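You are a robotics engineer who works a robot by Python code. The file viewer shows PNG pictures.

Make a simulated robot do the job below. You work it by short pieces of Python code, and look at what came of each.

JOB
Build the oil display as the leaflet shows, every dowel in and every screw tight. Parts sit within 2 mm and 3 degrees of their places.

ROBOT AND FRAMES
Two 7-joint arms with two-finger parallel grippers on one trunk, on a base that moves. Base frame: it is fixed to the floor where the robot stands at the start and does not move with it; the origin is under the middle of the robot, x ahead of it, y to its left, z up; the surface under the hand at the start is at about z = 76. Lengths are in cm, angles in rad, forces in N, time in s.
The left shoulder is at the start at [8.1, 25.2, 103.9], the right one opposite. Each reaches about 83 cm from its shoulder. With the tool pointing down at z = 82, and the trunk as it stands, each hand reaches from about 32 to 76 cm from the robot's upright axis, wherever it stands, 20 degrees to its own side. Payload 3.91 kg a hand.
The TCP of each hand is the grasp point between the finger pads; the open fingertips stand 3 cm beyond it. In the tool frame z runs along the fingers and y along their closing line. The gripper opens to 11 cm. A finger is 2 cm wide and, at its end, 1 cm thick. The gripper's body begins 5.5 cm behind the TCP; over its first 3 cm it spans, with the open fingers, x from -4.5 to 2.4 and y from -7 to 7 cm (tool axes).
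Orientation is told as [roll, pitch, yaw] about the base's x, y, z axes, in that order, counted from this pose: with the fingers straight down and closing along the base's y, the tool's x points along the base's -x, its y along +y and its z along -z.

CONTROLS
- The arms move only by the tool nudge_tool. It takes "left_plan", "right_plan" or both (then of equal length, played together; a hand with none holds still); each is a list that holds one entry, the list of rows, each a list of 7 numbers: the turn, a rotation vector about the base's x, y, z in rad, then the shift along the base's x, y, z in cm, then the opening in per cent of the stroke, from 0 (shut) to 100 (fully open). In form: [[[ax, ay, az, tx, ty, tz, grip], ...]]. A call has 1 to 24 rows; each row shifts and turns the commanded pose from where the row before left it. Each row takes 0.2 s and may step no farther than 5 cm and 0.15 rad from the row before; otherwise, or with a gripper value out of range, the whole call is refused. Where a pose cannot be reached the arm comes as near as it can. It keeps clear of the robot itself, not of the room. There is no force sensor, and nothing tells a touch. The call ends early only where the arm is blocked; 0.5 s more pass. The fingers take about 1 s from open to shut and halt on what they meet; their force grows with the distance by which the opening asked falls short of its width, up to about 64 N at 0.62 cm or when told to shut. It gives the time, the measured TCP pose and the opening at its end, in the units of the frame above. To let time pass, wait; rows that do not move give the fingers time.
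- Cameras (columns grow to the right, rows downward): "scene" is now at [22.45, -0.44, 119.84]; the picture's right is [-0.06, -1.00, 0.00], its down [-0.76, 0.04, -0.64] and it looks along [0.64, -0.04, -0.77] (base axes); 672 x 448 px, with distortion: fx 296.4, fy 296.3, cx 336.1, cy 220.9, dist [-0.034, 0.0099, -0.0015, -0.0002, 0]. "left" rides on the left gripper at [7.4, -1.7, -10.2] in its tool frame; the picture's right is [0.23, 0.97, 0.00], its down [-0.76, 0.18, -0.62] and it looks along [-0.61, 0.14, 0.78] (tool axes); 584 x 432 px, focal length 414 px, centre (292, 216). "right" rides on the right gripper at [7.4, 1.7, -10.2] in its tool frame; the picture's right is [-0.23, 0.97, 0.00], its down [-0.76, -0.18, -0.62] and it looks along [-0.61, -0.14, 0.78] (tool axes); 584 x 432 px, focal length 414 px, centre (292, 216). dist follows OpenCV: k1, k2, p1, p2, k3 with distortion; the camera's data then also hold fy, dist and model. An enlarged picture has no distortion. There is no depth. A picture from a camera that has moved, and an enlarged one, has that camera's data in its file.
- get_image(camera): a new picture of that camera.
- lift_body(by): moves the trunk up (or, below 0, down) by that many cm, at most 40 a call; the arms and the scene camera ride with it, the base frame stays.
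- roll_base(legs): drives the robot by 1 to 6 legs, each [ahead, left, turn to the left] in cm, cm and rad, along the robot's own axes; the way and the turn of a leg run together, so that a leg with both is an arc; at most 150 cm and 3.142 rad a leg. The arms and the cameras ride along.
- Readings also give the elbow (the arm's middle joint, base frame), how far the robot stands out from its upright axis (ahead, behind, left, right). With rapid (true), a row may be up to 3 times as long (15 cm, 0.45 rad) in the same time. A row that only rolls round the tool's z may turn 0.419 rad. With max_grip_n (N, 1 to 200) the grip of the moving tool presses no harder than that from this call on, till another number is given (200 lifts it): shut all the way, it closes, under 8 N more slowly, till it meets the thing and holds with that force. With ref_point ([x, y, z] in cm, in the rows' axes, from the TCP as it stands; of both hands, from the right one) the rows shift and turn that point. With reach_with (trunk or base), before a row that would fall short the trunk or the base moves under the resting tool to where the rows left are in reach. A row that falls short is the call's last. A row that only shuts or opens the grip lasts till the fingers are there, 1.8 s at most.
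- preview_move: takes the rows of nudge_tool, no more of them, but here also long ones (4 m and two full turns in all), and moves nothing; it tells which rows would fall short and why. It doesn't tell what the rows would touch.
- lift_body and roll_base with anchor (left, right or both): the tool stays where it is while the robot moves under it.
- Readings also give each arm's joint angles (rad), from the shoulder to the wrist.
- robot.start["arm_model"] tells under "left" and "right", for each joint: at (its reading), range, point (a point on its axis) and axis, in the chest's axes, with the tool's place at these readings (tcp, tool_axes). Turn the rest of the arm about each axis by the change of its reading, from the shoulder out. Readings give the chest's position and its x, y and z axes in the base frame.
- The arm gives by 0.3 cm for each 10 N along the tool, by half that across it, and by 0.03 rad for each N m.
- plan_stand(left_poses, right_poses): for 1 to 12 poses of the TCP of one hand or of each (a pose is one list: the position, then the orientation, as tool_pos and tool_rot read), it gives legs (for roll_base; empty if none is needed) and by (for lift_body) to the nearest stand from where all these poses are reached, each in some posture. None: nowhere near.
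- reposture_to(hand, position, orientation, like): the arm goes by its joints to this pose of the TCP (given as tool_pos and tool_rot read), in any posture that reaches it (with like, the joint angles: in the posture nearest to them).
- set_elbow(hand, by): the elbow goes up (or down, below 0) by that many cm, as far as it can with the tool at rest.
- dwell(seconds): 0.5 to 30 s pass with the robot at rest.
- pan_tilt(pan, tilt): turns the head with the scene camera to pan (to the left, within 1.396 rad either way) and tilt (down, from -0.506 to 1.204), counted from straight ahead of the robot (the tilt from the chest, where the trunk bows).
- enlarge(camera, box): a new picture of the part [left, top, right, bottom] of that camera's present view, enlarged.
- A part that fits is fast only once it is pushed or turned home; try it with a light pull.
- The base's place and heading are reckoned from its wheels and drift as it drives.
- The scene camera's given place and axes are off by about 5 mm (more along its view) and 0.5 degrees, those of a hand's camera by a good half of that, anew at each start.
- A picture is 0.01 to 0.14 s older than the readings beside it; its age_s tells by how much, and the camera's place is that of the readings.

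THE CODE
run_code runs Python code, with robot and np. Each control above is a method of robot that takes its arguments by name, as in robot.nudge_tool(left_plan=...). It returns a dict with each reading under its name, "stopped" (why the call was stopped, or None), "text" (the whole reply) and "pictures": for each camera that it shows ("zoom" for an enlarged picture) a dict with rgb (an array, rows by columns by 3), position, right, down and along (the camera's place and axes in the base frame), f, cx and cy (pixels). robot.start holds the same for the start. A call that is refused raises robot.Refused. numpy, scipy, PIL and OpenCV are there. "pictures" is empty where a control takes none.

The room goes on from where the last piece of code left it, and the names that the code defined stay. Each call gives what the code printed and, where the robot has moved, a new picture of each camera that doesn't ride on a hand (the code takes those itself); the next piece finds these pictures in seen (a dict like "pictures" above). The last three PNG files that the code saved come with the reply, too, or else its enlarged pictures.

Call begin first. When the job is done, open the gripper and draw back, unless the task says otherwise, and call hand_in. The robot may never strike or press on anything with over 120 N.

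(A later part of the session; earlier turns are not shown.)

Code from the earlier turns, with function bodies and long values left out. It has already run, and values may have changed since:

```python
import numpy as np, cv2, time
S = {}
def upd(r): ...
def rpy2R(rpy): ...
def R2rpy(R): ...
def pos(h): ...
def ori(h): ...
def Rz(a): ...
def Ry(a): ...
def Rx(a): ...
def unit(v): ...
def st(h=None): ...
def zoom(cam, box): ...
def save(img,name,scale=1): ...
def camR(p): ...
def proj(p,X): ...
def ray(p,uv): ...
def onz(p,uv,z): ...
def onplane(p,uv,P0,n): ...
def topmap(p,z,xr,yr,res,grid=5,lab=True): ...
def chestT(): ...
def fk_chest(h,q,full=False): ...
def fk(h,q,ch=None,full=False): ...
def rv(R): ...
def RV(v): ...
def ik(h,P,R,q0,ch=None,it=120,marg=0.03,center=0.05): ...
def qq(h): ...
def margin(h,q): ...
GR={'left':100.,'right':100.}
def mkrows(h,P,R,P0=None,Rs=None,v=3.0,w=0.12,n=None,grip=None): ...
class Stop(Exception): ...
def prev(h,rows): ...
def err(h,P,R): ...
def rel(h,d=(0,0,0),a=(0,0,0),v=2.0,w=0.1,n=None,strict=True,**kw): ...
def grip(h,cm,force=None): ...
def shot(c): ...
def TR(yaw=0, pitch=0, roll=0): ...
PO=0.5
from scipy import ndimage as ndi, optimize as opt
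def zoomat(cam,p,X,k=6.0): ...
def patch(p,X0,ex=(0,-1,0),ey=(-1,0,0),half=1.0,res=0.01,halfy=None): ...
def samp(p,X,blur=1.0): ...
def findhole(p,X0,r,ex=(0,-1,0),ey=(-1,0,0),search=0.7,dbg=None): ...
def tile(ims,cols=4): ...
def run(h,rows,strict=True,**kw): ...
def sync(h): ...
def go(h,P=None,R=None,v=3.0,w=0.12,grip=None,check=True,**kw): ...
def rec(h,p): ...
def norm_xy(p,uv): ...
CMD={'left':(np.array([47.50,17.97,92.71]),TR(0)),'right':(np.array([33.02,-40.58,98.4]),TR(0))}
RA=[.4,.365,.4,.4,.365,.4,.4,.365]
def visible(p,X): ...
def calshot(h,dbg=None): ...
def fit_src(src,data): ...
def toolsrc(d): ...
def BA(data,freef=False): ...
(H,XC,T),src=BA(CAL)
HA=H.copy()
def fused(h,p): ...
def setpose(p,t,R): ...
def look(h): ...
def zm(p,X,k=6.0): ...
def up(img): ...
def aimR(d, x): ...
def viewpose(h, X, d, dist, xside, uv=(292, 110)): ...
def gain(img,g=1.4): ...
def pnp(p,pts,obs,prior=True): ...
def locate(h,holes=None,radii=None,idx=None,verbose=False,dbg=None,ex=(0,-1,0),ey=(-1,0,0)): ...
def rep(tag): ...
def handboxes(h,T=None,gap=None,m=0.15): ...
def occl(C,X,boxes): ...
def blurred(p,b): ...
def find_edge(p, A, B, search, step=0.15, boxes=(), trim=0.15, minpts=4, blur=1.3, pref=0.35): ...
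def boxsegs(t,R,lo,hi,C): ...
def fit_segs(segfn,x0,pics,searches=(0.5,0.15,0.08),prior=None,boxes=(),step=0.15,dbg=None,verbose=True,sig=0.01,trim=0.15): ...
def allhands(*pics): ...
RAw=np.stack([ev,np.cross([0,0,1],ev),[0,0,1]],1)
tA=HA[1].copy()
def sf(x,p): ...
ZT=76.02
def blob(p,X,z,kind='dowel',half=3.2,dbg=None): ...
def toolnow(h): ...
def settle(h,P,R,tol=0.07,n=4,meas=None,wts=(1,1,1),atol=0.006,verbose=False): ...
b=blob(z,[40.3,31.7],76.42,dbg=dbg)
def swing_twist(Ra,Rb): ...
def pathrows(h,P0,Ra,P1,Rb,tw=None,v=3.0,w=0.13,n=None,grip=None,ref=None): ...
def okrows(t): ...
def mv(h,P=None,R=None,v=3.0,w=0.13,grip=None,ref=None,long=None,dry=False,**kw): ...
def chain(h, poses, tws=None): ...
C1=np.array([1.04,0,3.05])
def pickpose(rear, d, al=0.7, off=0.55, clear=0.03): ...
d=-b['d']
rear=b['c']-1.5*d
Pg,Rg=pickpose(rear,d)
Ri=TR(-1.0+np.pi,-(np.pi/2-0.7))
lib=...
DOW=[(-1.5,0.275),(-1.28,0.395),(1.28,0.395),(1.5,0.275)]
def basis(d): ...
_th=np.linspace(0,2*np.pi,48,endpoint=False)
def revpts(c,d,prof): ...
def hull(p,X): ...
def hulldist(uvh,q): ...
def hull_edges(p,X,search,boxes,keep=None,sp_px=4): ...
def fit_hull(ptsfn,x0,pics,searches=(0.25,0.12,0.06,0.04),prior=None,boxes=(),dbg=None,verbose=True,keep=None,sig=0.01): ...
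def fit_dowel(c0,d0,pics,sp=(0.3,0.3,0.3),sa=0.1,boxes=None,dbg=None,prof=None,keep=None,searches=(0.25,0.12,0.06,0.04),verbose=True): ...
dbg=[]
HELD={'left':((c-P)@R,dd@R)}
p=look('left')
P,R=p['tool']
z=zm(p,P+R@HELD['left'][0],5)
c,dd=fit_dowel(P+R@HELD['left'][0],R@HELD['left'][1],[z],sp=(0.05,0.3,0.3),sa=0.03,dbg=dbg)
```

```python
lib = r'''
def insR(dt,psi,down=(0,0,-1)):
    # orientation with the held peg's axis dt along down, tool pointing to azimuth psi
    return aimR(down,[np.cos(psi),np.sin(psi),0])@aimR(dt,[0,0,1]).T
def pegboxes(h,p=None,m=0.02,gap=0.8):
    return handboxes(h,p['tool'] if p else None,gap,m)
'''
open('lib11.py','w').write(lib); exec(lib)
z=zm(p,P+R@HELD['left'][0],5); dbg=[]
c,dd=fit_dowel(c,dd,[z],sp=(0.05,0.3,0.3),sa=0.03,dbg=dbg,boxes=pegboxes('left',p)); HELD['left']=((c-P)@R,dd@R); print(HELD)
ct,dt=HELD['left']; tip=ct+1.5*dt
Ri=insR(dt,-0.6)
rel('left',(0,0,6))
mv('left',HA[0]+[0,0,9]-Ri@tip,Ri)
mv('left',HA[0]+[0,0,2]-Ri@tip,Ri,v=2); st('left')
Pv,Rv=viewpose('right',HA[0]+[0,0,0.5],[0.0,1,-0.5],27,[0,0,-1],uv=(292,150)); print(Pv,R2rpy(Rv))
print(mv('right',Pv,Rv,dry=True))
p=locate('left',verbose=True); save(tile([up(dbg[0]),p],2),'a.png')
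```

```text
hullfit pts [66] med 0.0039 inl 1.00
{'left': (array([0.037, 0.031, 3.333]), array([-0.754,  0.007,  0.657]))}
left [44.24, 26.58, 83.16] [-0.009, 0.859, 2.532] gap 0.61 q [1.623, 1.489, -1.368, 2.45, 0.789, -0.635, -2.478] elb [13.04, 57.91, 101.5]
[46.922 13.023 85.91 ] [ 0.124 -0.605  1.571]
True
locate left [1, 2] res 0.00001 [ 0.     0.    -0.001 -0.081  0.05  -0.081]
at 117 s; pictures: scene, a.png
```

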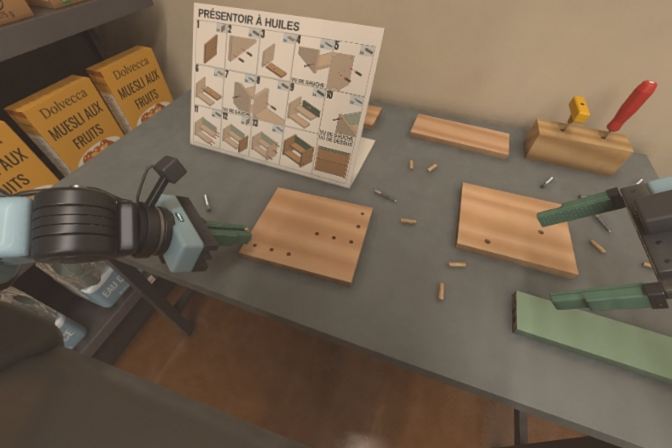

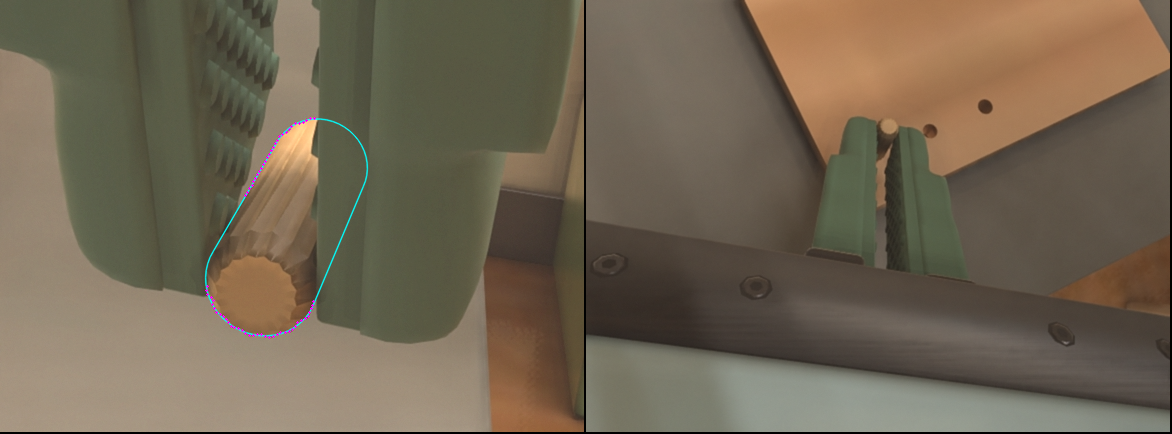

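```python
lib = r'''
class Body:
    def __init__(s,t,R,parts,holes=(),extra=()):
        s.t=np.array(t,float); s.R=np.array(R,float); s.parts={k:(np.array(v[0],float),np.array(v[1],float)) for k,v in parts.items()}
        s.holes=[(np.array(c,float),np.array(n,float),r) for c,n,r in holes]; s.extra=list(extra)
    def W(s,X): return s.t+np.asarray(X,float)@s.R.T
    def L(s,X): return (np.asarray(X,float)-s.t)@s.R
    def boxes(s,shrink=0.0): return [(s.t,s.R,lo+shrink,hi-shrink) for lo,hi in list(s.parts.values())+s.extra]
    def centre(s): return np.mean([(lo+hi)/2 for lo,hi in s.parts.values()],0)
def bodysegs(B,t,R,C,only=None):
    o={}
    for nm,(lo,hi) in B.parts.items():
        if only and nm not in only: continue
        for k,v in boxsegs(t,R,lo,hi,C).items():
            dist=np.linalg.norm((v[0]+v[1])/2-C); a,b=v[3]/dist,v[4]/dist
            vis=max(a,b)>0.06
            # a crease next to a face seen almost edge-on is ambiguous
            if min(a,b)>0 and min(a,b)<0.10 and max(a,b)>0: vis=False
            if -0.03<min(a,b)<=0: vis=False
            o[(nm,)+k]=(v[0],v[1],vis)
    return o
def tiles(p,X,k=3,mx=8):
    # enlarged tiles that cover the points X
    Hh,W=p['rgb'].shape[:2]; X=X[((X-p['position'])@p['along'])>2]; uv=proj(p,X); w,hh=W/k,Hh/k
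    uv=uv[(uv[:,0]>2)&(uv[:,0]<W-2)&(uv[:,1]>2)&(uv[:,1]<Hh-2)]; out=[]; N=len(uv)
    while len(uv)>max(2,0.04*N) and len(out)<mx:
        cs=[(u,v) for u in np.linspace(w/2,W-w/2,4*int(np.ceil(k))) for v in np.linspace(hh/2,Hh-hh/2,4*int(np.ceil(k)))]
        ins=[(np.abs(uv[:,0]-u)<w*0.46)&(np.abs(uv[:,1]-v)<hh*0.46) for u,v in cs]
        j=int(np.argmax([i.sum() for i in ins]))
        if ins[j].sum()<3: break
        q=uv[ins[j]]; out.append(zm(p,(q.min(0)+q.max(0))/2,k)); uv=uv[~ins[j]]
    return out
def bodytiles(B,p,boxes,k=None,mx=8,only=None):
    k=k or (3 if p['cam']!='scene' else 4)
    X=[np.linspace(a,b,max(3,int(np.linalg.norm(a-b)/0.8))) for a,b,v in bodysegs(B,B.t,B.R,p['position'],only).values() if v]
    X+=[np.repeat(B.W(c)[None],4,0) for c,n,r in B.holes if (p['position']-B.W(c))@(B.R@n)>0]
    X=np.concatenate(X); X=X[~occl(p['position'],X,list(boxes)+B.boxes(0.03))]
    return tiles(p,X,k,mx)
def fitbody(B,pics,boxes=(),sp=0.3,sa=0.004,searches=(0.3,0.12,0.06),dbg=None,verbose=True,only=None,extra=None,cen=None,useholes=True):
    # returns the pose (t,R) of body B that fits the pictures; B is not changed
    c0=B.W(B.centre()) if cen is None else np.array(cen,float); t0,R0_=B.t.copy(),B.R.copy()
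    def T(x): Q=RV(x[:3]); return c0+x[3:6]+Q@(t0-c0),Q@R0_
    sg=np.r_[np.broadcast_to(sa,3),np.broadcast_to(sp,3)]; x=np.zeros(6); hobs=[]
    def prior(x):
        t,R=T(x); o=list(x/sg)
        for p,c,d in hobs:
            e=np.cross(t+R@c-p['position'],d)/0.01; n=np.linalg.norm(e)+1e-9; o+=list(e/n*3*np.sqrt(np.log1p((n/3)**2))*1.5)
        if extra: o+=list(extra(t,R))
        return np.array(o)
    for i,se in enumerate(searches):
        t,R=T(x); own=[(t,R,lo+0.03,hi-0.03) for lo,hi in list(B.parts.values())+B.extra]; bb=list(boxes)+own
        if useholes and (i==0 or i==len(searches)-1):
            hobs.clear()
            for p in pics:
                Hh,W=p['rgb'].shape[:2]
                for c,n,r in B.holes:
                    X=t+R@c; nn=R@n; v=p['position']-X; dist=np.linalg.norm(v)
                    if v@nn/dist<0.2 or -v@p['along']<2: continue
                    u=proj(p,X); m=r*p['f']/dist*1.1
                    if not(m<u[0]<W-m and m<u[1]<Hh-m) or occl(p['position'],X+nn*0.02,bb)[0]: continue
                    f=findhole(p,X,r,*basis(nn),search=min(max(se*1.5,0.15),1.2))
                    if f and f['q']>0.6 and abs(f['r']-r)<0.035: hobs.append((p,c,ray(p,f['uv'])[0]))
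        last=i==len(searches)-1
        x=fit_segs(lambda x,p:bodysegs(B,*T(x),p['position'],only),x,pics,(se,),prior=prior,boxes=bb,dbg=dbg if last else None,verbose=False,step=0.25,trim=0.25)
    r=fit_segs.r; J=fit_segs.J; fitbody.sd=np.sqrt(np.diag(np.linalg.inv(J.T@J))); fitbody.x=x; fitbody.q=(np.abs(r)<0.03).mean() if len(r) else 0; fitbody.nh=len(hobs)
    if verbose: print('fitbody segs',len(fit_segs.obs),'holes',len(hobs),'med %.4f inl %.2f'%(np.median(np.abs(r)) if len(r) else 0,fitbody.q),'x',x,'sd',fitbody.sd)
    return T(x)
def recam(p,B,t,R,others=()):
    # move the camera so that the body, fitted at (t,R), lies at its stored pose
    Q=B.R@R.T; tc=B.t+Q@(p['position']-t); Rc=Q@camR(p)
    for q in [p]+list(others):
        setpose(q,tc,Rc)
        if q['cam']!='scene': Rt=Rc@XC[q['cam']][1].T; q['tool']=(tc-Rt@XC[q['cam']][0],Rt)
    return p
def loc(h,B,boxes=None,dbg=None,verbose=True,mx=6,only=None,searches=None,k=None):
    p=look(h); bb=allhands(p)+list(boxes or [])
    pics=bodytiles(B,p,bb,k=k,mx=mx,only=only)
    t,R=fitbody(B,pics,bb,sp=0.2 if h!='scene' else 1.0,sa=0.003 if h!='scene' else 0.02,cen=p['position'],dbg=dbg,verbose=verbose,only=only,searches=searches or ((0.3,0.08) if h!='scene' else (1.0,0.3,0.12)))
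    p['tiles']=pics
    return recam(p,B,t,R,pics)
'''
open('lib12.py','w').write(lib); exec(lib)
hA=np.array([[-3.2,0,0],[0,0,0],[3.2,0,0],[6.4,5.6,0],[9.6,5.6,0],[12.8,5.6,0],[13.2,9.4,0],[13.2,12.7,0]])
ASM=Body(tA,RAw,{'A':([-5.2,-2.2,-1.6],[14.8,14.8,0])},[(c,(0,0,1),r) for c,r in zip(hA,RA)])
mv('right',Pv+[0,-12,6],Rv); mv('right',Pv,Rv)
t0=time.time(); dbg=[]
pl=loc('left',ASM,dbg=dbg); pr=loc('right',ASM,dbg=dbg); print(time.time()-t0)
save(tile(dbg,3),'b.png',0.7)
P,R=pl['tool']; c=P+R@ct; dd=R@dt; print('by own cam',c+1.5*dd-ASM.W(hA[0]),dd)
zl=zm(pl,c,5); zr=zm(pr,c+dd,6); dbg=[]
c,dd=fit_dowel(c,dd,[zl,zr],dbg=dbg,boxes=pegboxes('left',pl)); print('both',c+1.5*dd-ASM.W(hA[0]),dd,(c-P)@R,dd@R)
save(tile([dbg[0],up(dbg[1])],2),'a.png')
```

```text
fitbody segs 4 holes 0 med 0.0022 inl 1.00 x [-0.003 -0.001  0.001  0.229  0.05  -0.118] sd [0.002 0.003 0.001 0.057 0.033 0.052]
fitbody segs 5 holes 7 med 0.0010 inl 1.00 x [-0.001 -0.    -0.    -0.05  -0.107  0.084] sd [0.    0.    0.    0.012 0.009 0.014]
5.988718509674072
by own cam [-0.512  0.283  2.03 ] [ 0.001  0.002 -1.   ]
hullfit pts [69, 126] med 0.0028 inl 0.82
both [-0.338 -0.034  2.075] [ 0.001 -0.12  -0.993] [0.208 0.042 3.476] [-0.703  0.107  0.703]
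at 121 s; pictures: scene, b.png, a.png
```

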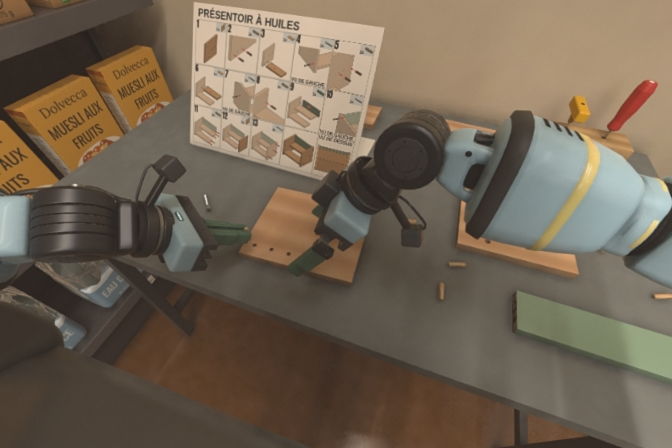

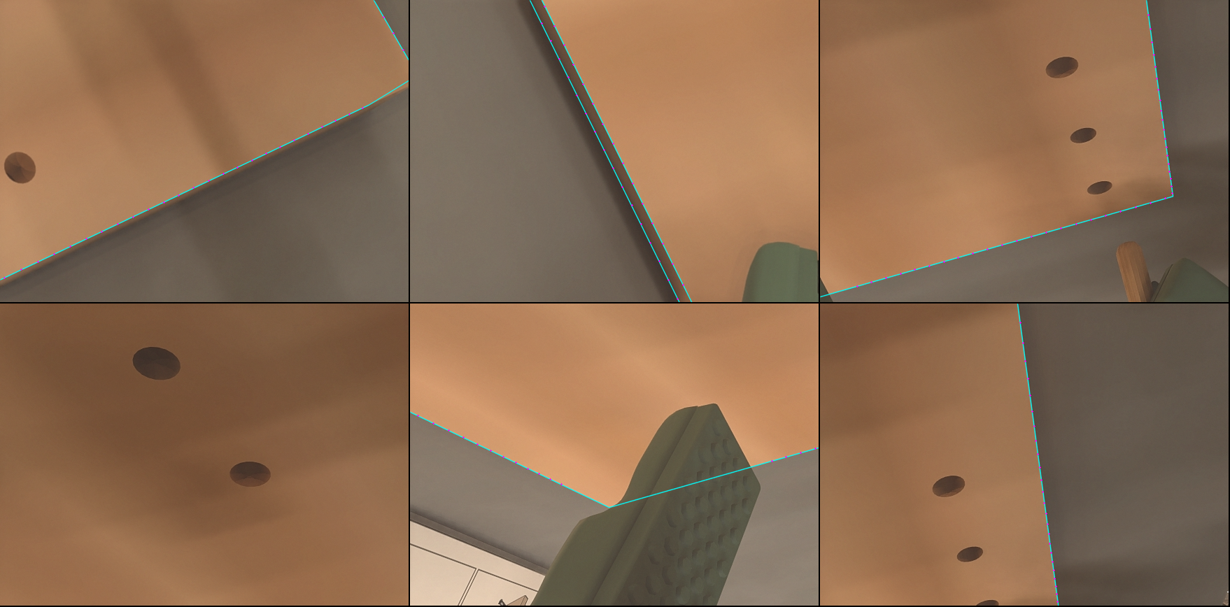

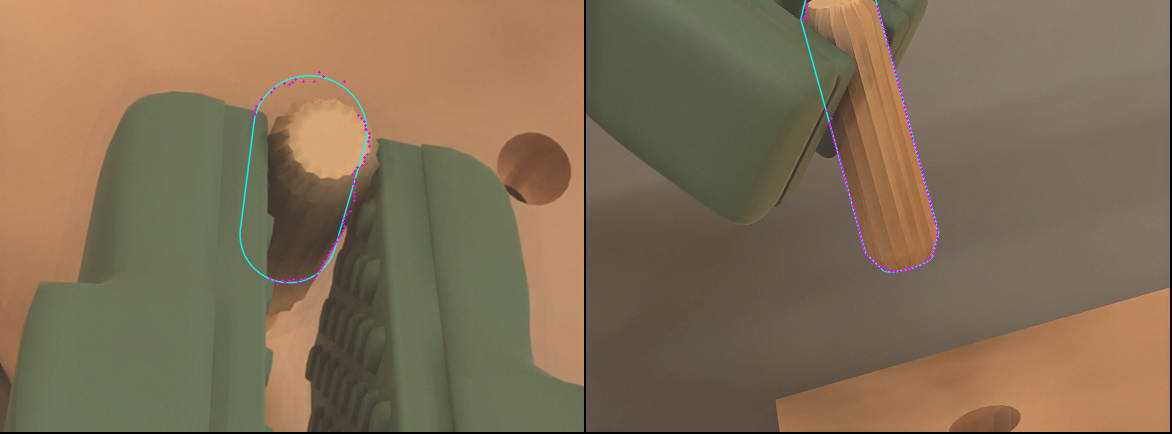

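```python
lib = r'''
def bodytiles(B,p,boxes,k=None,mx=8,only=None):
    k=k or (3 if p['cam']!='scene' else 4)
    X=[np.linspace(a,b,max(3,int(np.linalg.norm(a-b)/0.8))) for a,b,v in bodysegs(B,B.t,B.R,p['position'],only).values() if v]
    X+=[np.repeat(B.W(c)[None],8,0) for c,n,r in B.holes if unit(p['position']-B.W(c))@(B.R@n)>0.2]
    X=np.concatenate(X); X=X[~occl(p['position'],X,list(boxes)+B.boxes(0.03))]
    return tiles(p,X,k,mx)
def tiles(p,X,k=3,mx=8):
    Hh,W=p['rgb'].shape[:2]; X=X[((X-p['position'])@p['along'])>2]; uv=proj(p,X); w,hh=W/k,Hh/k
    uv=uv[(uv[:,0]>8)&(uv[:,0]<W-8)&(uv[:,1]>8)&(uv[:,1]<Hh-8)]; out=[]; N=len(uv)
    while len(uv)>max(2,0.04*N) and len(out)<mx:
        cs=[(u,v) for u in np.linspace(w*0.4,W-w*0.4,5*int(np.ceil(k))) for v in np.linspace(hh*0.4,Hh-hh*0.4,5*int(np.ceil(k)))]
        ins=[(np.abs(uv[:,0]-u)<w*0.41)&(np.abs(uv[:,1]-v)<hh*0.39) for u,v in cs]
        j=int(np.argmax([i.sum() for i in ins]))
        if ins[j].sum()<3: break
        q=uv[ins[j]]; out.append(zm(p,(q.min(0)+q.max(0))/2,k)); uv=uv[~ins[j]]
    return out
def loc(h,B,boxes=None,dbg=None,verbose=True,mx=6,only=None,searches=None,k=None,sp=0.07):
    p=look(h); bb=allhands(p)+list(boxes or [])
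    pics=bodytiles(B,p,bb,k=k,mx=mx,only=only)
    t,R=fitbody(B,pics,bb,sp=sp if h!='scene' else 1.0,sa=0.002 if h!='scene' else 0.02,cen=p['position'],dbg=dbg,verbose=verbose,only=only,searches=searches or ((0.3,0.08) if h!='scene' else (1.0,0.3,0.12)))
    p['tiles']=pics
    return recam(p,B,t,R,pics)
def repose(z,p):
    q=dict(z); setpose(q,p['position'],camR(p)); q['tool']=p['tool']; return q
'''
open('lib13.py','w').write(lib); exec(lib)
zheld=z
pl=loc('left',ASM); print(pl['tool'][0]-pos('left'),pl['tool'][0]-fk('left',qq('left'))[0])
P,R=pl['tool']; c=P+R@ct; dd=R@dt; print('by own cam',c+1.5*dd-ASM.W(hA[0]),dd)
dbg=[]
c,dd=fit_dowel(c,dd,[repose(zheld,pl),zr],dbg=dbg,boxes=pegboxes('left',pl)); print('both',c+1.5*dd-ASM.W(hA[0]),dd,(c-P)@R,dd@R)
save(tile([dbg[0],up(dbg[1])],2),'a.png')
```

```text
fitbody segs 5 holes 1 med 0.0032 inl 1.00 x [-0.001 -0.003  0.001  0.173  0.01  -0.069] sd [0.001 0.002 0.001 0.034 0.022 0.033]
[-0.213 -0.018  0.162] [-0.193  0.062  0.072]
by own cam [-0.495  0.284  1.984] [-0.001 -0.    -1.   ]
hullfit pts [42, 124] med 0.0020 inl 0.84
both [-0.339 -0.017  2.07 ] [ 0.    -0.112 -0.994] [0.229 0.053 3.436] [-0.707  0.098  0.7  ]
at 121 s; pictures: a.png
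```

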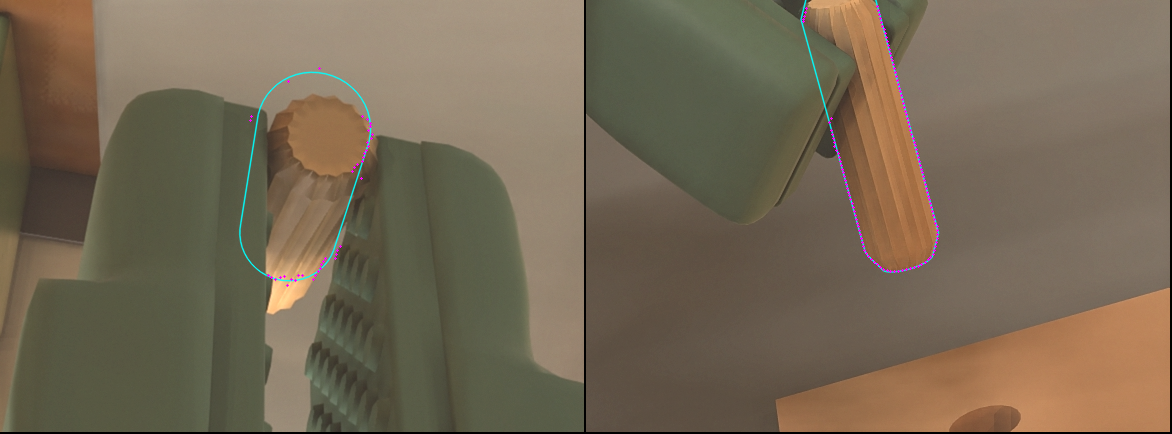

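```python
p=look('left'); P0,R0_=p['tool']; print('fused',P0,'tcp',pos('left'),'fk',fk('left',qq('left'))[0],'cmd',CMD['left'][0])
c=P0+R0_@ct; dd=R0_@dt; print('by fused',c+1.5*dd-ASM.W(hA[0]),dd)
dbg=[]
c2,d2=fit_dowel(c,dd,[zr],sp=(0.1,0.1,0.1),sa=0.01,dbg=dbg,boxes=pegboxes('left',p)); print('right only',c2+1.5*d2-ASM.W(hA[0]),d2)
pl=loc('left',ASM,dbg=dbg)
for i in (1,2):
    z=zm(p,ASM.W(hA[i])); f=findhole(z,ASM.W(hA[i]),RA[i]); print(f['X']-ASM.W(hA[i]),f['r'],f['q'])
    setpose(z,pl['position'],camR(pl)); f=findhole(z,ASM.W(hA[i]),RA[i]); print(f['X']-ASM.W(hA[i]),f['r'],f['q'])
save(tile(dbg,2),'a.png',1.2)
```

```text
fused [44.282 26.641 83.201] tcp [44.28 26.66 83.1 ] fk [44.259 26.579 83.19 ] cmd [44.562 26.36  83.277]
by fused [-0.266  0.282  1.931] [ 0.002 -0.001 -1.   ]
hullfit pts [115] med 0.0021 inl 1.00
right only [-0.343  0.243  1.982] [-0.001 -0.003 -1.   ]
fitbody segs 5 holes 1 med 0.0031 inl 1.00 x [-0.001 -0.003  0.001  0.173  0.009 -0.067] sd [0.001 0.002 0.001 0.034 0.022 0.033]
[0.081 0.009 0.   ] 0.3648158609020838 0.9444444444444444
[-0.147 -0.009  0.   ] 0.36555712995134904 0.9444444444444444
[0.085 0.014 0.   ] 0.3942812600801679 1.0
[-0.149 -0.011  0.   ] 0.39498695861414085 1.0
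at 121 s; pictures: a.png
```

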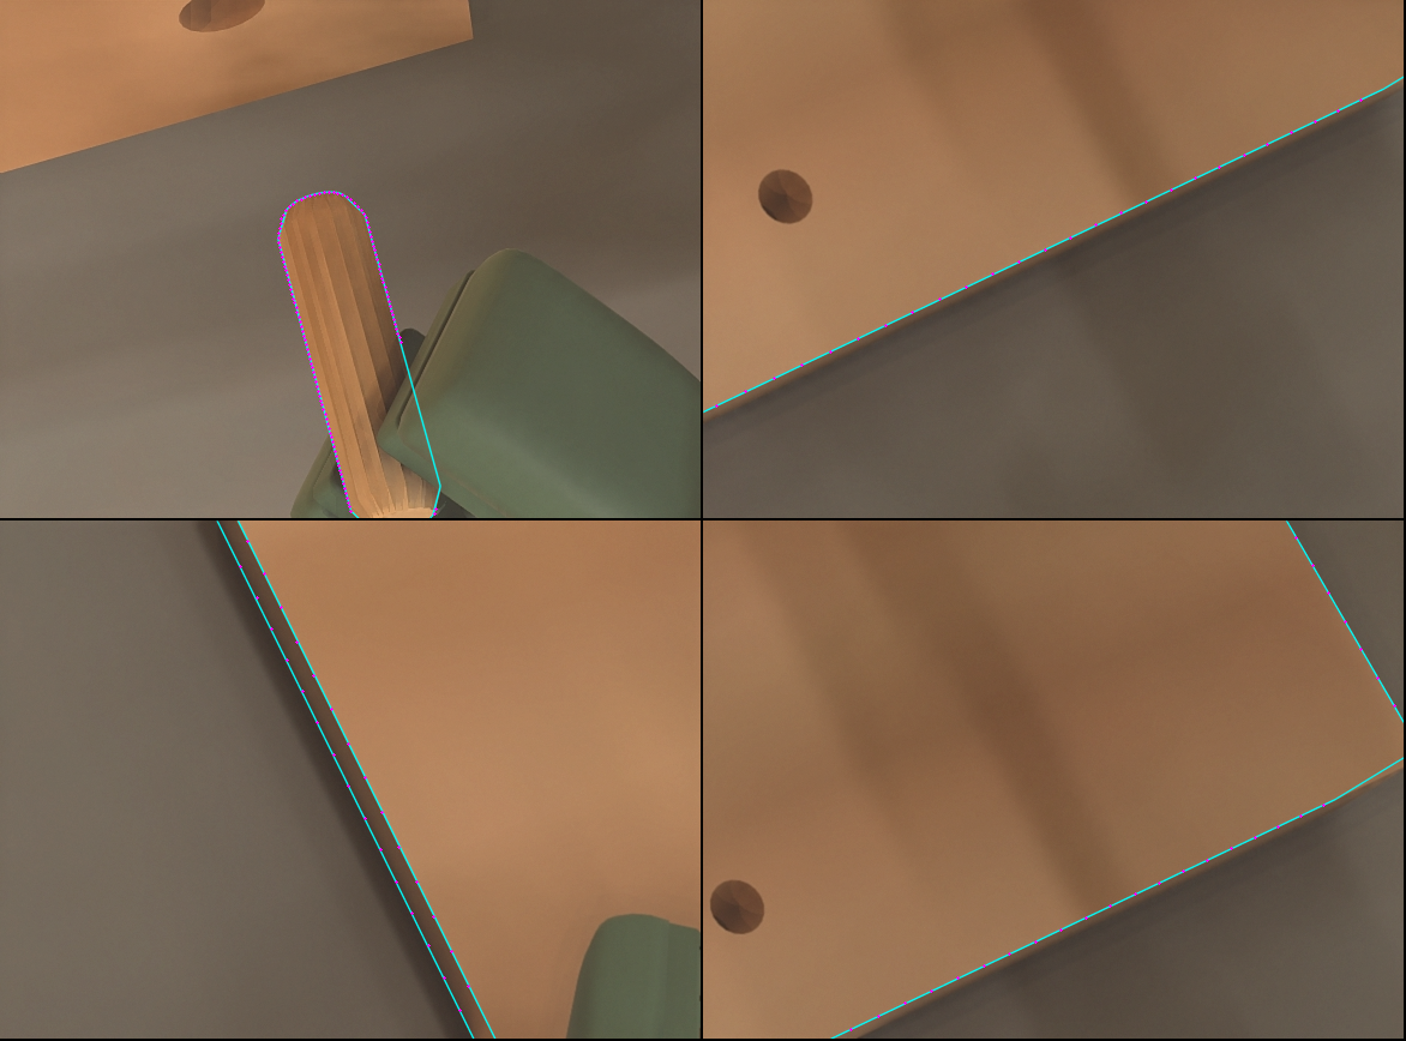

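```python
lib = r'''
def bodysegs(B,t,R,C,only=None,se=0.0):
    o={}
    for nm,(lo,hi) in B.parts.items():
        if only and nm not in only: continue
        ext=hi-lo
        for k,v in boxsegs(t,R,lo,hi,C).items():
            ia,ib=[j for j in range(3) if j!=k[0]]
            dist=max(np.hypot(v[3],v[4]),1e-6); a,b=v[3]/dist,v[4]/dist
            vis=max(a,b)>0.0
            # apparent width of the two faces that meet here
            for f,e in((a,ext[ib]),(b,ext[ia])):
                if -0.02<f*e<1.6*se: vis=False
            o[(nm,)+k]=(v[0],v[1],vis)
    return o
def coarse(B,t,R,pics,bb,rng,only=None):
    # best sideways shift of the body, by edge strength along all its edges
    p0=pics[0]; v=unit(t+R@B.centre()-p0['position']); a,b=basis(v)
    g=np.linspace(-rng,rng,25); SH=(g[:,None,None]*a+g[None,:,None]*b).reshape(-1,3); sc=np.zeros(len(SH)); tot=0
    for p in pics:
        X=[];N=[]
        for A,Bq,vis in bodysegs(B,t,R,p['position'],only).values():
            if vis:
                n=max(3,int(np.linalg.norm(A-Bq)/0.5)); X.append(np.linspace(A,Bq,n+2)[1:-1]); N.append(np.repeat(unit(Bq-A)[None],n,0))
        for c,n,r in B.holes:
            if unit(p['position']-t-R@c)@(R@n)>0.2:
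                e1,e2=basis(R@n); th=_th[::4]; X.append(t+R@c+r*(np.cos(th)[:,None]*e1+np.sin(th)[:,None]*e2)); N.append(-np.sin(th)[:,None]*e1+np.cos(th)[:,None]*e2)
        X=np.concatenate(X); N=np.concatenate(N); Hh,W=p['rgb'].shape[:2]; dep=(X-p['position'])@p['along']; uv=proj(p,X)
        ok=(dep>2)&(uv[:,0]>0)&(uv[:,0]<W)&(uv[:,1]>0)&(uv[:,1]<Hh)&~occl(p['position'],X,bb)
        if ok.sum()<2: continue
        X=X[ok];N=N[ok]; tg=proj(p,X+0.05*N)-uv[ok]; tg/=np.linalg.norm(tg,axis=1,keepdims=True)+1e-9
        bl=max(1.3,round(rng/12*p['f']/dep[ok].mean()*0.7,1)); im=blurred(p,bl); gy,gx=np.gradient(im,axis=(0,1))
        U=proj(p,X[None]+SH[:,None,:]); ii=np.clip(U[...,1].astype(int),0,Hh-1); jj=np.clip(U[...,0].astype(int),0,W-1)
        G=np.linalg.norm(gx[ii,jj]*(-tg[None,:,1:])+gy[ii,jj]*tg[None,:,:1],axis=2)*bl
        sc+=np.sqrt(np.minimum(G,12)).sum(1); tot+=len(X)
    sc*=1-0.05*(np.linalg.norm(SH,axis=1)/rng)**2
    return SH[sc.argmax()]
def fitbody(B,pics,boxes=(),sp=0.3,sa=0.004,searches=(0.15,0.07),dbg=None,verbose=True,only=None,extra=None,cen=None,useholes=True,rng=0.3):
    c0=B.W(B.centre()) if cen is None else np.array(cen,float); t0,R0_=B.t.copy(),B.R.copy()
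    def T(x): Q=RV(x[:3]); return c0+x[3:6]+Q@(t0-c0),Q@R0_
    sg=np.r_[np.broadcast_to(sa,3),np.broadcast_to(sp,3)]; x=np.zeros(6); hobs=[]
    own=lambda t,R:[(t,R,lo+0.03,hi-0.03) for lo,hi in list(B.parts.values())+B.extra]
    if rng: x[3:]=coarse(B,t0,R0_,pics,list(boxes)+own(t0,R0_),rng,only)
    def prior(x):
        t,R=T(x); o=list(x/sg)
        for p,c,d in hobs:
            e=np.cross(t+R@c-p['position'],d)/0.01; n=np.linalg.norm(e)+1e-9; o+=list(e/n*5*np.sqrt(np.log1p((n/5)**2))*1.5)
        if extra: o+=list(extra(t,R))
        return np.array(o)
    for i,se in enumerate(searches):
        t,R=T(x); bb=list(boxes)+own(t,R)
        if useholes and (i==0 or (i==len(searches)-1 and len(searches)>2)):
            hobs.clear()
            for p in pics:
                Hh,W=p['rgb'].shape[:2]
                for c,n,r in B.holes:
                    X=t+R@c; nn=R@n; v=p['position']-X; dist=np.linalg.norm(v)
                    if v@nn/dist<0.2 or -v@p['along']<2: continue
                    u=proj(p,X); m=r*p['f']/dist*1.05
                    if not(m<u[0]<W-m and m<u[1]<Hh-m) or occl(p['position'],X+nn*0.02,bb)[0]: continue
                    f=findhole(p,X,r,*basis(nn),search=min(max(se*2,0.2),1.2))
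                    if f and f['q']>0.6 and abs(f['r']-r)<0.035: hobs.append((p,c,ray(p,f['uv'])[0]))
        last=i==len(searches)-1
        x=fit_segs(lambda x,p:bodysegs(B,*T(x),p['position'],only,se),x,pics,(se,),prior=prior,boxes=bb,dbg=dbg if last else None,verbose=False,step=0.25,trim=0.25)
    r=fit_segs.r; J=fit_segs.J; fitbody.sd=np.sqrt(np.diag(np.linalg.inv(J.T@J))); fitbody.x=x; fitbody.q=(np.abs(r)<0.03).mean() if len(r) else 0; fitbody.nh=len(hobs)
    if verbose: print('fitbody segs',len(fit_segs.obs),'holes',len(hobs),'med %.4f inl %.2f'%(np.median(np.abs(r)) if len(r) else 0,fitbody.q),'x',x,'sd',fitbody.sd[3:])
    return T(x)
def loc(h,B,boxes=None,dbg=None,verbose=True,mx=6,only=None,searches=None,k=None,sp=0.07,rng=None):
    p=look(h); bb=allhands(p)+list(boxes or []); sc=h=='scene'
    pics=bodytiles(B,p,bb,k=k,mx=mx,only=only)
    t,R=fitbody(B,pics,bb,sp=1.0 if sc else sp,sa=0.02 if sc else 0.002,cen=p['position'],dbg=dbg,verbose=verbose,only=only,searches=searches or ((0.3,0.12) if sc else (0.12,0.06)),rng=rng or (1.5 if sc else 0.3))
    p['tiles']=pics
    return recam(p,B,t,R,pics)
def pegservo(h,B,target,height,tol=0.04,n=5,L=1.5,boxes=None,verbose=True,step=None):
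    # bring the tip of the held peg to height over the target (world), measured by the hand's own camera on body B
    ct,dt=HELD[h]
    for k in range(n+1):
        p=loc(h,B,boxes=boxes,verbose=False,mx=4); P,R=p['tool']; dd=R@dt; tipw=P+R@ct+L*dd
        e=target+[0,0,height]-tipw; a=np.cross(dd,[0,0,-1])
        if verbose: print('  peg err',e,'tilt',a[:2],'q %.2f nh %d'%(fitbody.q,fitbody.nh),fitbody.x[3:])
        if (np.hypot(*e[:2])<tol and abs(e[2])<0.12 and np.linalg.norm(a)<0.015) or k==n: break
        if np.linalg.norm(a)<0.008: a=a*0
        gk=1 if np.linalg.norm(e)>0.12 else 0.7
        rel(h,e*gk-np.cross(a,tipw-P),a,v=1.0)
    return e,p
'''
open('lib14.py','w').write(lib); exec(lib)
pl=loc('left',ASM)
e,p=pegservo('left',ASM,ASM.W(hA[0]),0.25)
P,R=p['tool']; c=P+R@ct; dd=R@dt
zr=zm(pr,c+dd*0.8,6); dbg=[]
c2,d2=fit_dowel(c,dd,[zr],sp=(0.1,0.1,0.1),sa=0.01,dbg=dbg,boxes=pegboxes('left',p)); print('right only',c2+1.5*d2-ASM.W(hA[0]),d2)
save(up(dbg[0]),'a.png',1.3)
```

```text
fitbody segs 9 holes 3 med 0.0087 inl 0.93 x [-0.    -0.006  0.002 -0.028 -0.014 -0.057] sd [0.029 0.014 0.019]
  peg err [ 0.336 -0.289 -1.716] tilt [ 0.001 -0.003] q 0.91 nh 3 [-0.025 -0.012 -0.055]
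  peg err [-0.037  0.033 -0.12 ] tilt [ 0.    -0.003] q 1.00 nh 3 [-0.046 -0.025 -0.028]
  peg err [-0.056  0.007  0.082] tilt [ 0.001 -0.003] q 1.00 nh 3 [ 0.029 -0.061 -0.054]
  peg err [-0.05   0.007  0.081] tilt [-0.    -0.003] q 0.99 nh 3 [ 0.026 -0.064 -0.06 ]
  peg err [-0.052  0.008 -0.106] tilt [-0.001 -0.003] q 0.99 nh 3 [-0.045 -0.048 -0.057]
  peg err [ 0.039  0.039 -0.023] tilt [ 0.    -0.002] q 0.95 nh 3 [-0.038  0.012 -0.022]
hullfit pts [137] med 0.0026 inl 0.97
right only [-0.005 -0.076  0.28 ] [-0.003 -0.002 -1.   ]
at 123 s; pictures: scene, a.png
```

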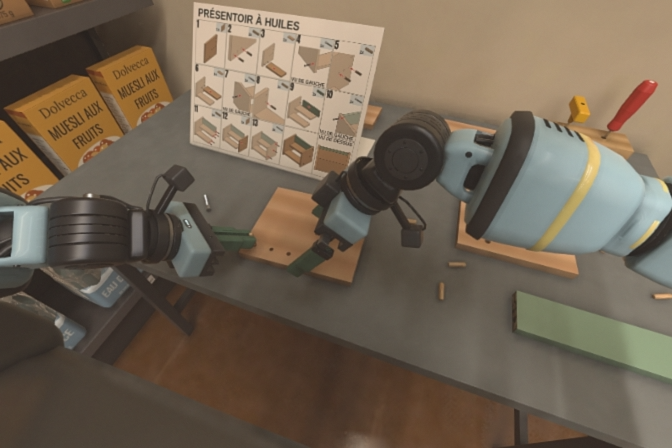

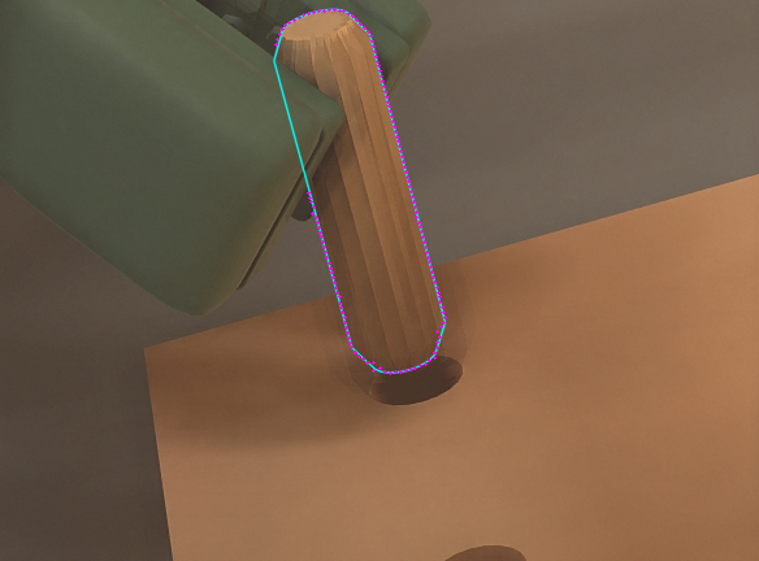

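```python
dbg=[]; c2w,d2w=c2,d2
for dz in (0.5,0.3,0.3):
    rel('left',(0,0,-dz),v=0.15); p=look('left'); P,R=p['tool']
    zr=zm(pr,ASM.W(hA[0])+[0,0,1.1],6)
    c2,d2=fit_dowel(P+R@ct,R@dt,[zr],sp=(0.3,0.1,0.1),sa=0.05,dbg=dbg,boxes=pegboxes('left',p),keep=lambda X:X[:,2]>77.7)
    print('tip',c2+1.5*d2-ASM.W(hA[0]),d2,'hand says',P+R@(ct+1.5*dt)-ASM.W(hA[0]),'tcp-cmd',P-CMD['left'][0],S['left_finger_gap'])
save(tile([up(i) for i in dbg],3),'a.png',0.9)
```

```text
hullfit pts [104] med 0.0017 inl 1.00
tip [ 0.075 -0.027 -0.198] [-0.003 -0.014 -1.   ] hand says [ 0.125  0.012 -0.163] tcp-cmd [-0.08   0.254  0.124] 0.61
hullfit pts [101] med 0.0018 inl 1.00
tip [ 0.087 -0.103 -0.319] [-0.    -0.012 -1.   ] hand says [ 0.103 -0.076 -0.318] tcp-cmd [-0.117  0.169  0.259] 0.61
hullfit pts [90] med 0.0025 inl 1.00
tip [ 0.028 -0.066 -0.505] [-0.001 -0.012 -1.   ] hand says [ 0.08  -0.051 -0.375] tcp-cmd [-0.141  0.212  0.495] 0.61
at 126 s; pictures: scene, a.png
```

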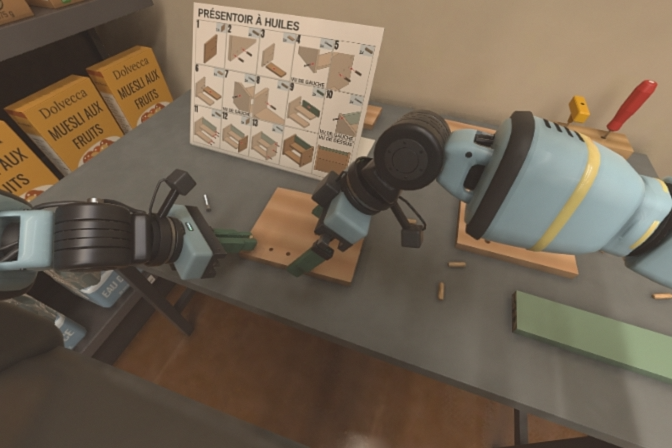

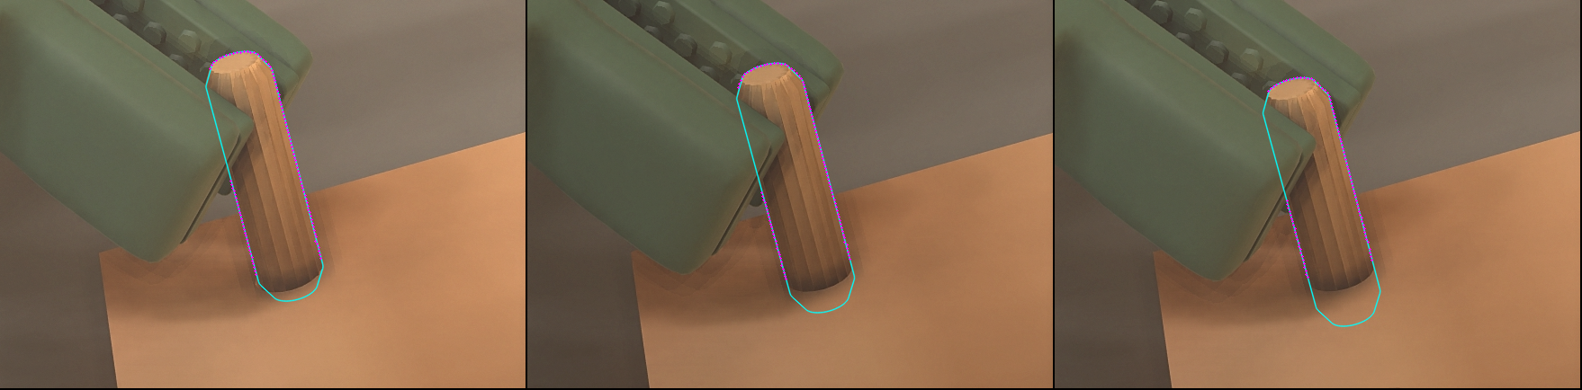

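```python
dbg=[]; grip('left',0,50)
for dz in (0.25,0.25):
    rel('left',(0,0,-dz),v=0.15); p=look('left'); P,R=p['tool']
    zr=zm(pr,ASM.W(hA[0])+[0,0,1.1],6)
    c2,d2=fit_dowel(P+R@ct,R@dt,[zr],sp=(0.3,0.1,0.1),sa=0.05,dbg=dbg,boxes=pegboxes('left',p),keep=lambda X:X[:,2]>77.7)
    print('tip',c2+1.5*d2-ASM.W(hA[0]),d2,'hand says',P+R@(ct+1.5*dt)-ASM.W(hA[0]),'tcp-cmd',P-CMD['left'][0],S['left_finger_gap'])
save(tile([up(i) for i in dbg],3),'a.png',0.9)
```

```text
hullfit pts [57] med 0.0074 inl 0.72
tip [ 0.132 -0.045 -0.616] [ 0.015 -0.006 -1.   ] hand says [ 0.17  -0.045 -0.422] tcp-cmd [-0.054  0.231  0.69 ] 0.61
hullfit pts [57] med 0.0162 inl 0.63
tip [ 0.214 -0.069 -0.713] [ 0.039 -0.007 -0.999] hand says [ 0.215 -0.09  -0.567] tcp-cmd [-0.024  0.191  0.785] 0.6
at 128 s; pictures: scene, a.png
```

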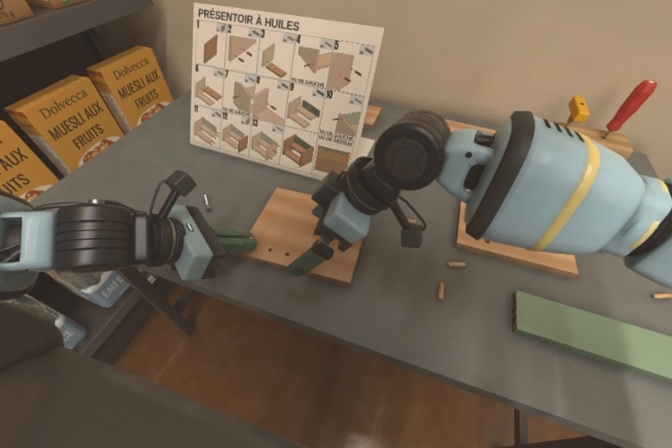

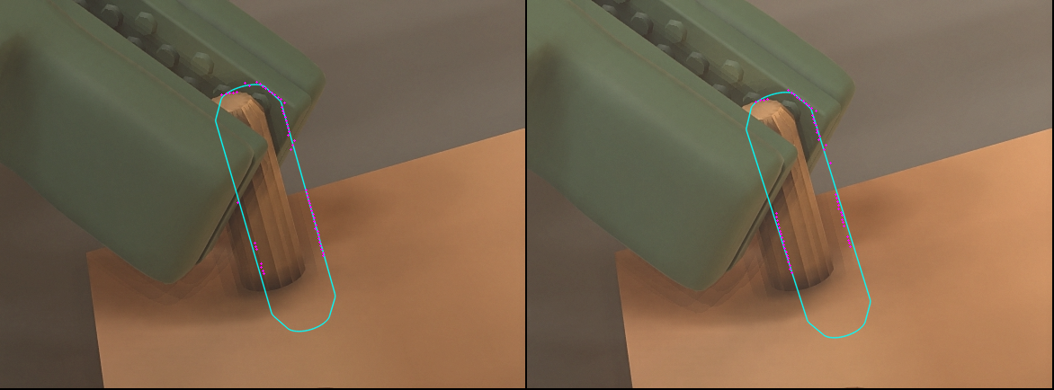

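```python
rel('left',(0,0,0.65)); grip('left',2.5); rel('left',-3*CMD['left'][1][:,2]+[0,0,2])
def refit(h,B,rng=0.4,sp=0.3,sa=0.01,flat=True,dbg=None,boxes=None,mx=6,verbose=True,searches=(0.15,0.07),only=None):
    p=look(h); bb=allhands(p)+list(boxes or []); pics=bodytiles(B,p,bb,mx=mx,only=only)
    t,R=fitbody(B,pics,bb,sp=(sp,sp,0.04) if flat else sp,sa=(0.002,0.002,sa) if flat else sa,rng=rng,dbg=dbg,verbose=verbose,searches=searches,only=only)
    # keep the body lying flat at its height; the rest of the error goes to the camera
    if flat:
        a=rv(R@B.R.T); c=B.centre(); cw=t+R@c; cw[2]=B.W(c)[2]; B.R=Rz(a[2])@B.R; B.t=cw-B.R@c
        recam(p,B,t,R,pics)
    else: B.t,B.R=t,R
    p['tiles']=pics; return p
def standing(p,B,hole,guess,dbg=None,n=(0,0,1)):
    n=B.R@np.array(n,float); X=B.W(hole); z=zm(p,X+n*1.0,6 if p['cam']=='scene' else 5); best=None
    for g in np.atleast_1d(guess):
        d_=[]; c,dd=fit_dowel(X+n*(g-1.5),-n,[z],sp=(0.5,0.02,0.02),sa=0.02,dbg=d_,keep=lambda Y:(Y-X)@n>0.3,verbose=False)
        if best is None or fit_hull.q>best[0]: best=(fit_hull.q,(c-X)@n+1.5,dd,d_[0])
    if dbg is not None: dbg.append(best[3])
    print('stands out %.2f'%best[1],'axis',best[2],'q %.2f'%best[0]); return best[1]
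pr=refit('right',ASM); dbg=[]
standing(pr,ASM,hA[0],[1.9,2.2],dbg); save(up(dbg[0]),'a.png',1.3)
```

```text
fitbody segs 5 holes 6 med 0.0009 inl 0.99 x [ 0.     0.     0.001 -0.244  0.314  0.033] sd [0.002 0.009 0.006]
stands out 2.20 axis [-0.003 -0.    -1.   ] q 1.00
at 130 s; pictures: scene, a.png
```

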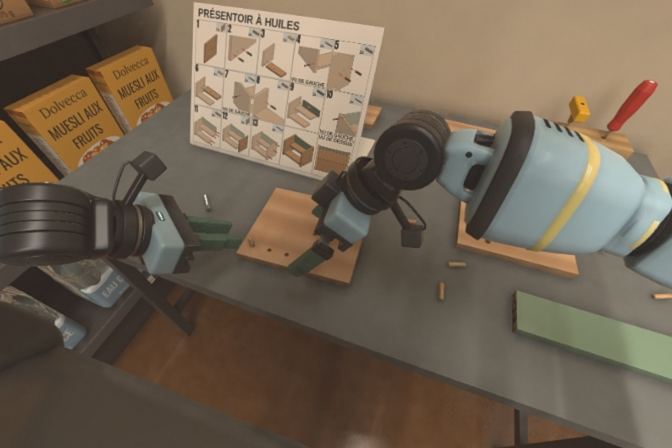

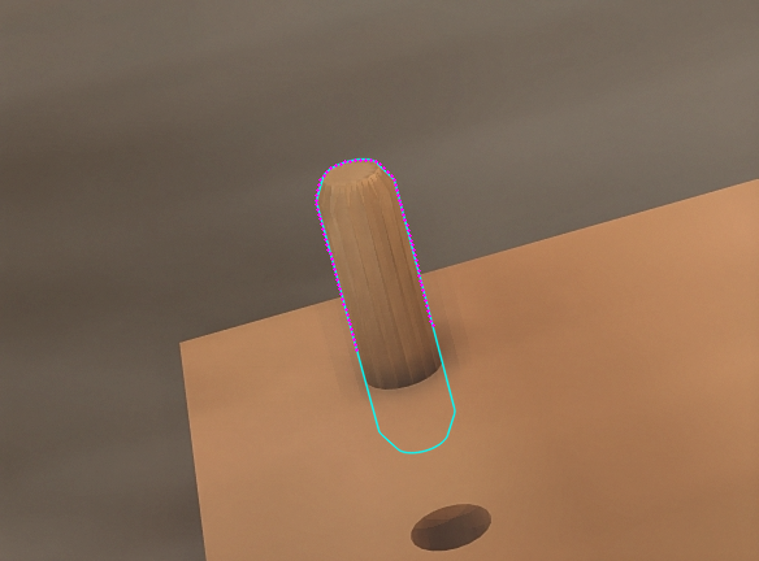

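```python
rel('left',(0,0,3)); grip('left',0,60)
Rp=TR(2.53,0); X=ASM.W(hA[0])
mv('left',X+[0,0,2.2+3.05+2.5],Rp); mv('left',X+[0,0,2.2+3.05+0.4],Rp,v=1)
print(settle('left',X+[0,0,2.2+3.05+0.4],Rp,tol=0.1,atol=0.012,n=2))
P0=toolnow('left')[0]; off=P0-CMD['left'][0]
for k in range(7):
    rel('left',(0,0,-0.4 if k<2 else -0.25),v=0.2); P=toolnow('left')[0]; g=P-CMD['left'][0]-off
    print('tip over board %.2f'%(P[2]-3.05-X[2]),'give',g,'force ~%.0f'%(g[2]/0.03))
    if g[2]>1.45: break
pr=refit('right',ASM); save(up(zm(pr,X+[0,0,1.5],5)),'a.png')
```

```text
(array([-0.061,  0.013, -0.014]), array([-0.001,  0.002,  0.001]))
tip over board 2.17 give [-0.024  0.077 -0.047] force ~-2
tip over board 2.13 give [-0.066  0.04   0.314] force ~10
tip over board 2.10 give [-0.086  0.051  0.536] force ~18
tip over board 2.09 give [-0.16   0.014  0.771] force ~26
tip over board 1.95 give [-0.07   0.021  0.888] force ~30
tip over board 1.83 give [-0.057  0.106  1.02 ] force ~34
tip over board 1.83 give [-0.081  0.095  1.27 ] force ~42
fitbody segs 5 holes 7 med 0.0010 inl 1.00 x [ 0.001  0.001  0.001 -0.053 -0.035  0.008] sd [0.002 0.009 0.006]
at 140 s; pictures: scene, a.png
```

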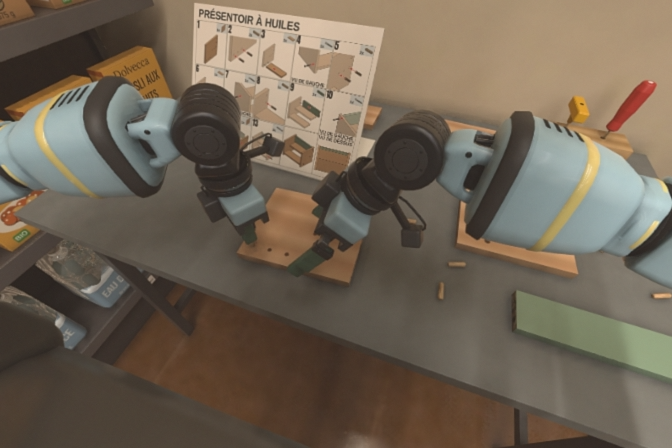

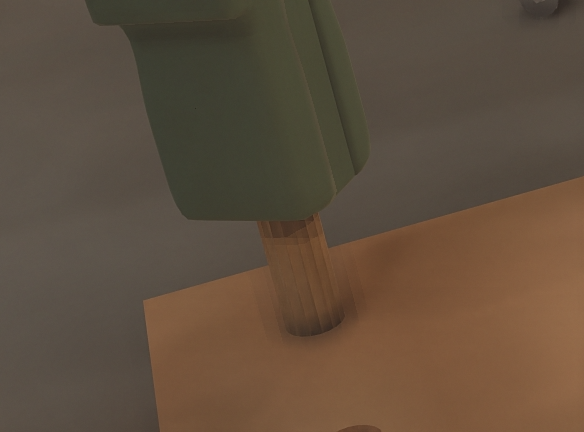

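```python
for k in range(2):
    rel('left',(0,0,-0.25),v=0.2); P=toolnow('left')[0]; g=P-CMD['left'][0]-off
    print('tip over board %.2f'%(P[2]-3.05-X[2]),'give',g,'force ~%.0f'%(g[2]/0.03))
rel('left',(0,0,2),v=0.5); rel('left',(0,0,5))
pr=refit('right',ASM); dbg=[]
standing(pr,ASM,hA[0],[1.7,2.0],dbg); save(up(dbg[0]),'a.png',1.3)
```

```text
tip over board 1.83 give [-0.03   0.058  1.513] force ~50
tip over board 1.81 give [-0.029  0.066  1.746] force ~58
fitbody segs 6 holes 6 med 0.0009 inl 1.00 x [-0.001  0.001  0.     0.014 -0.018 -0.023] sd [0.002 0.009 0.006]
stands out 1.90 axis [-0.002 -0.001 -1.   ] q 1.00
at 144 s; pictures: scene, a.png
```

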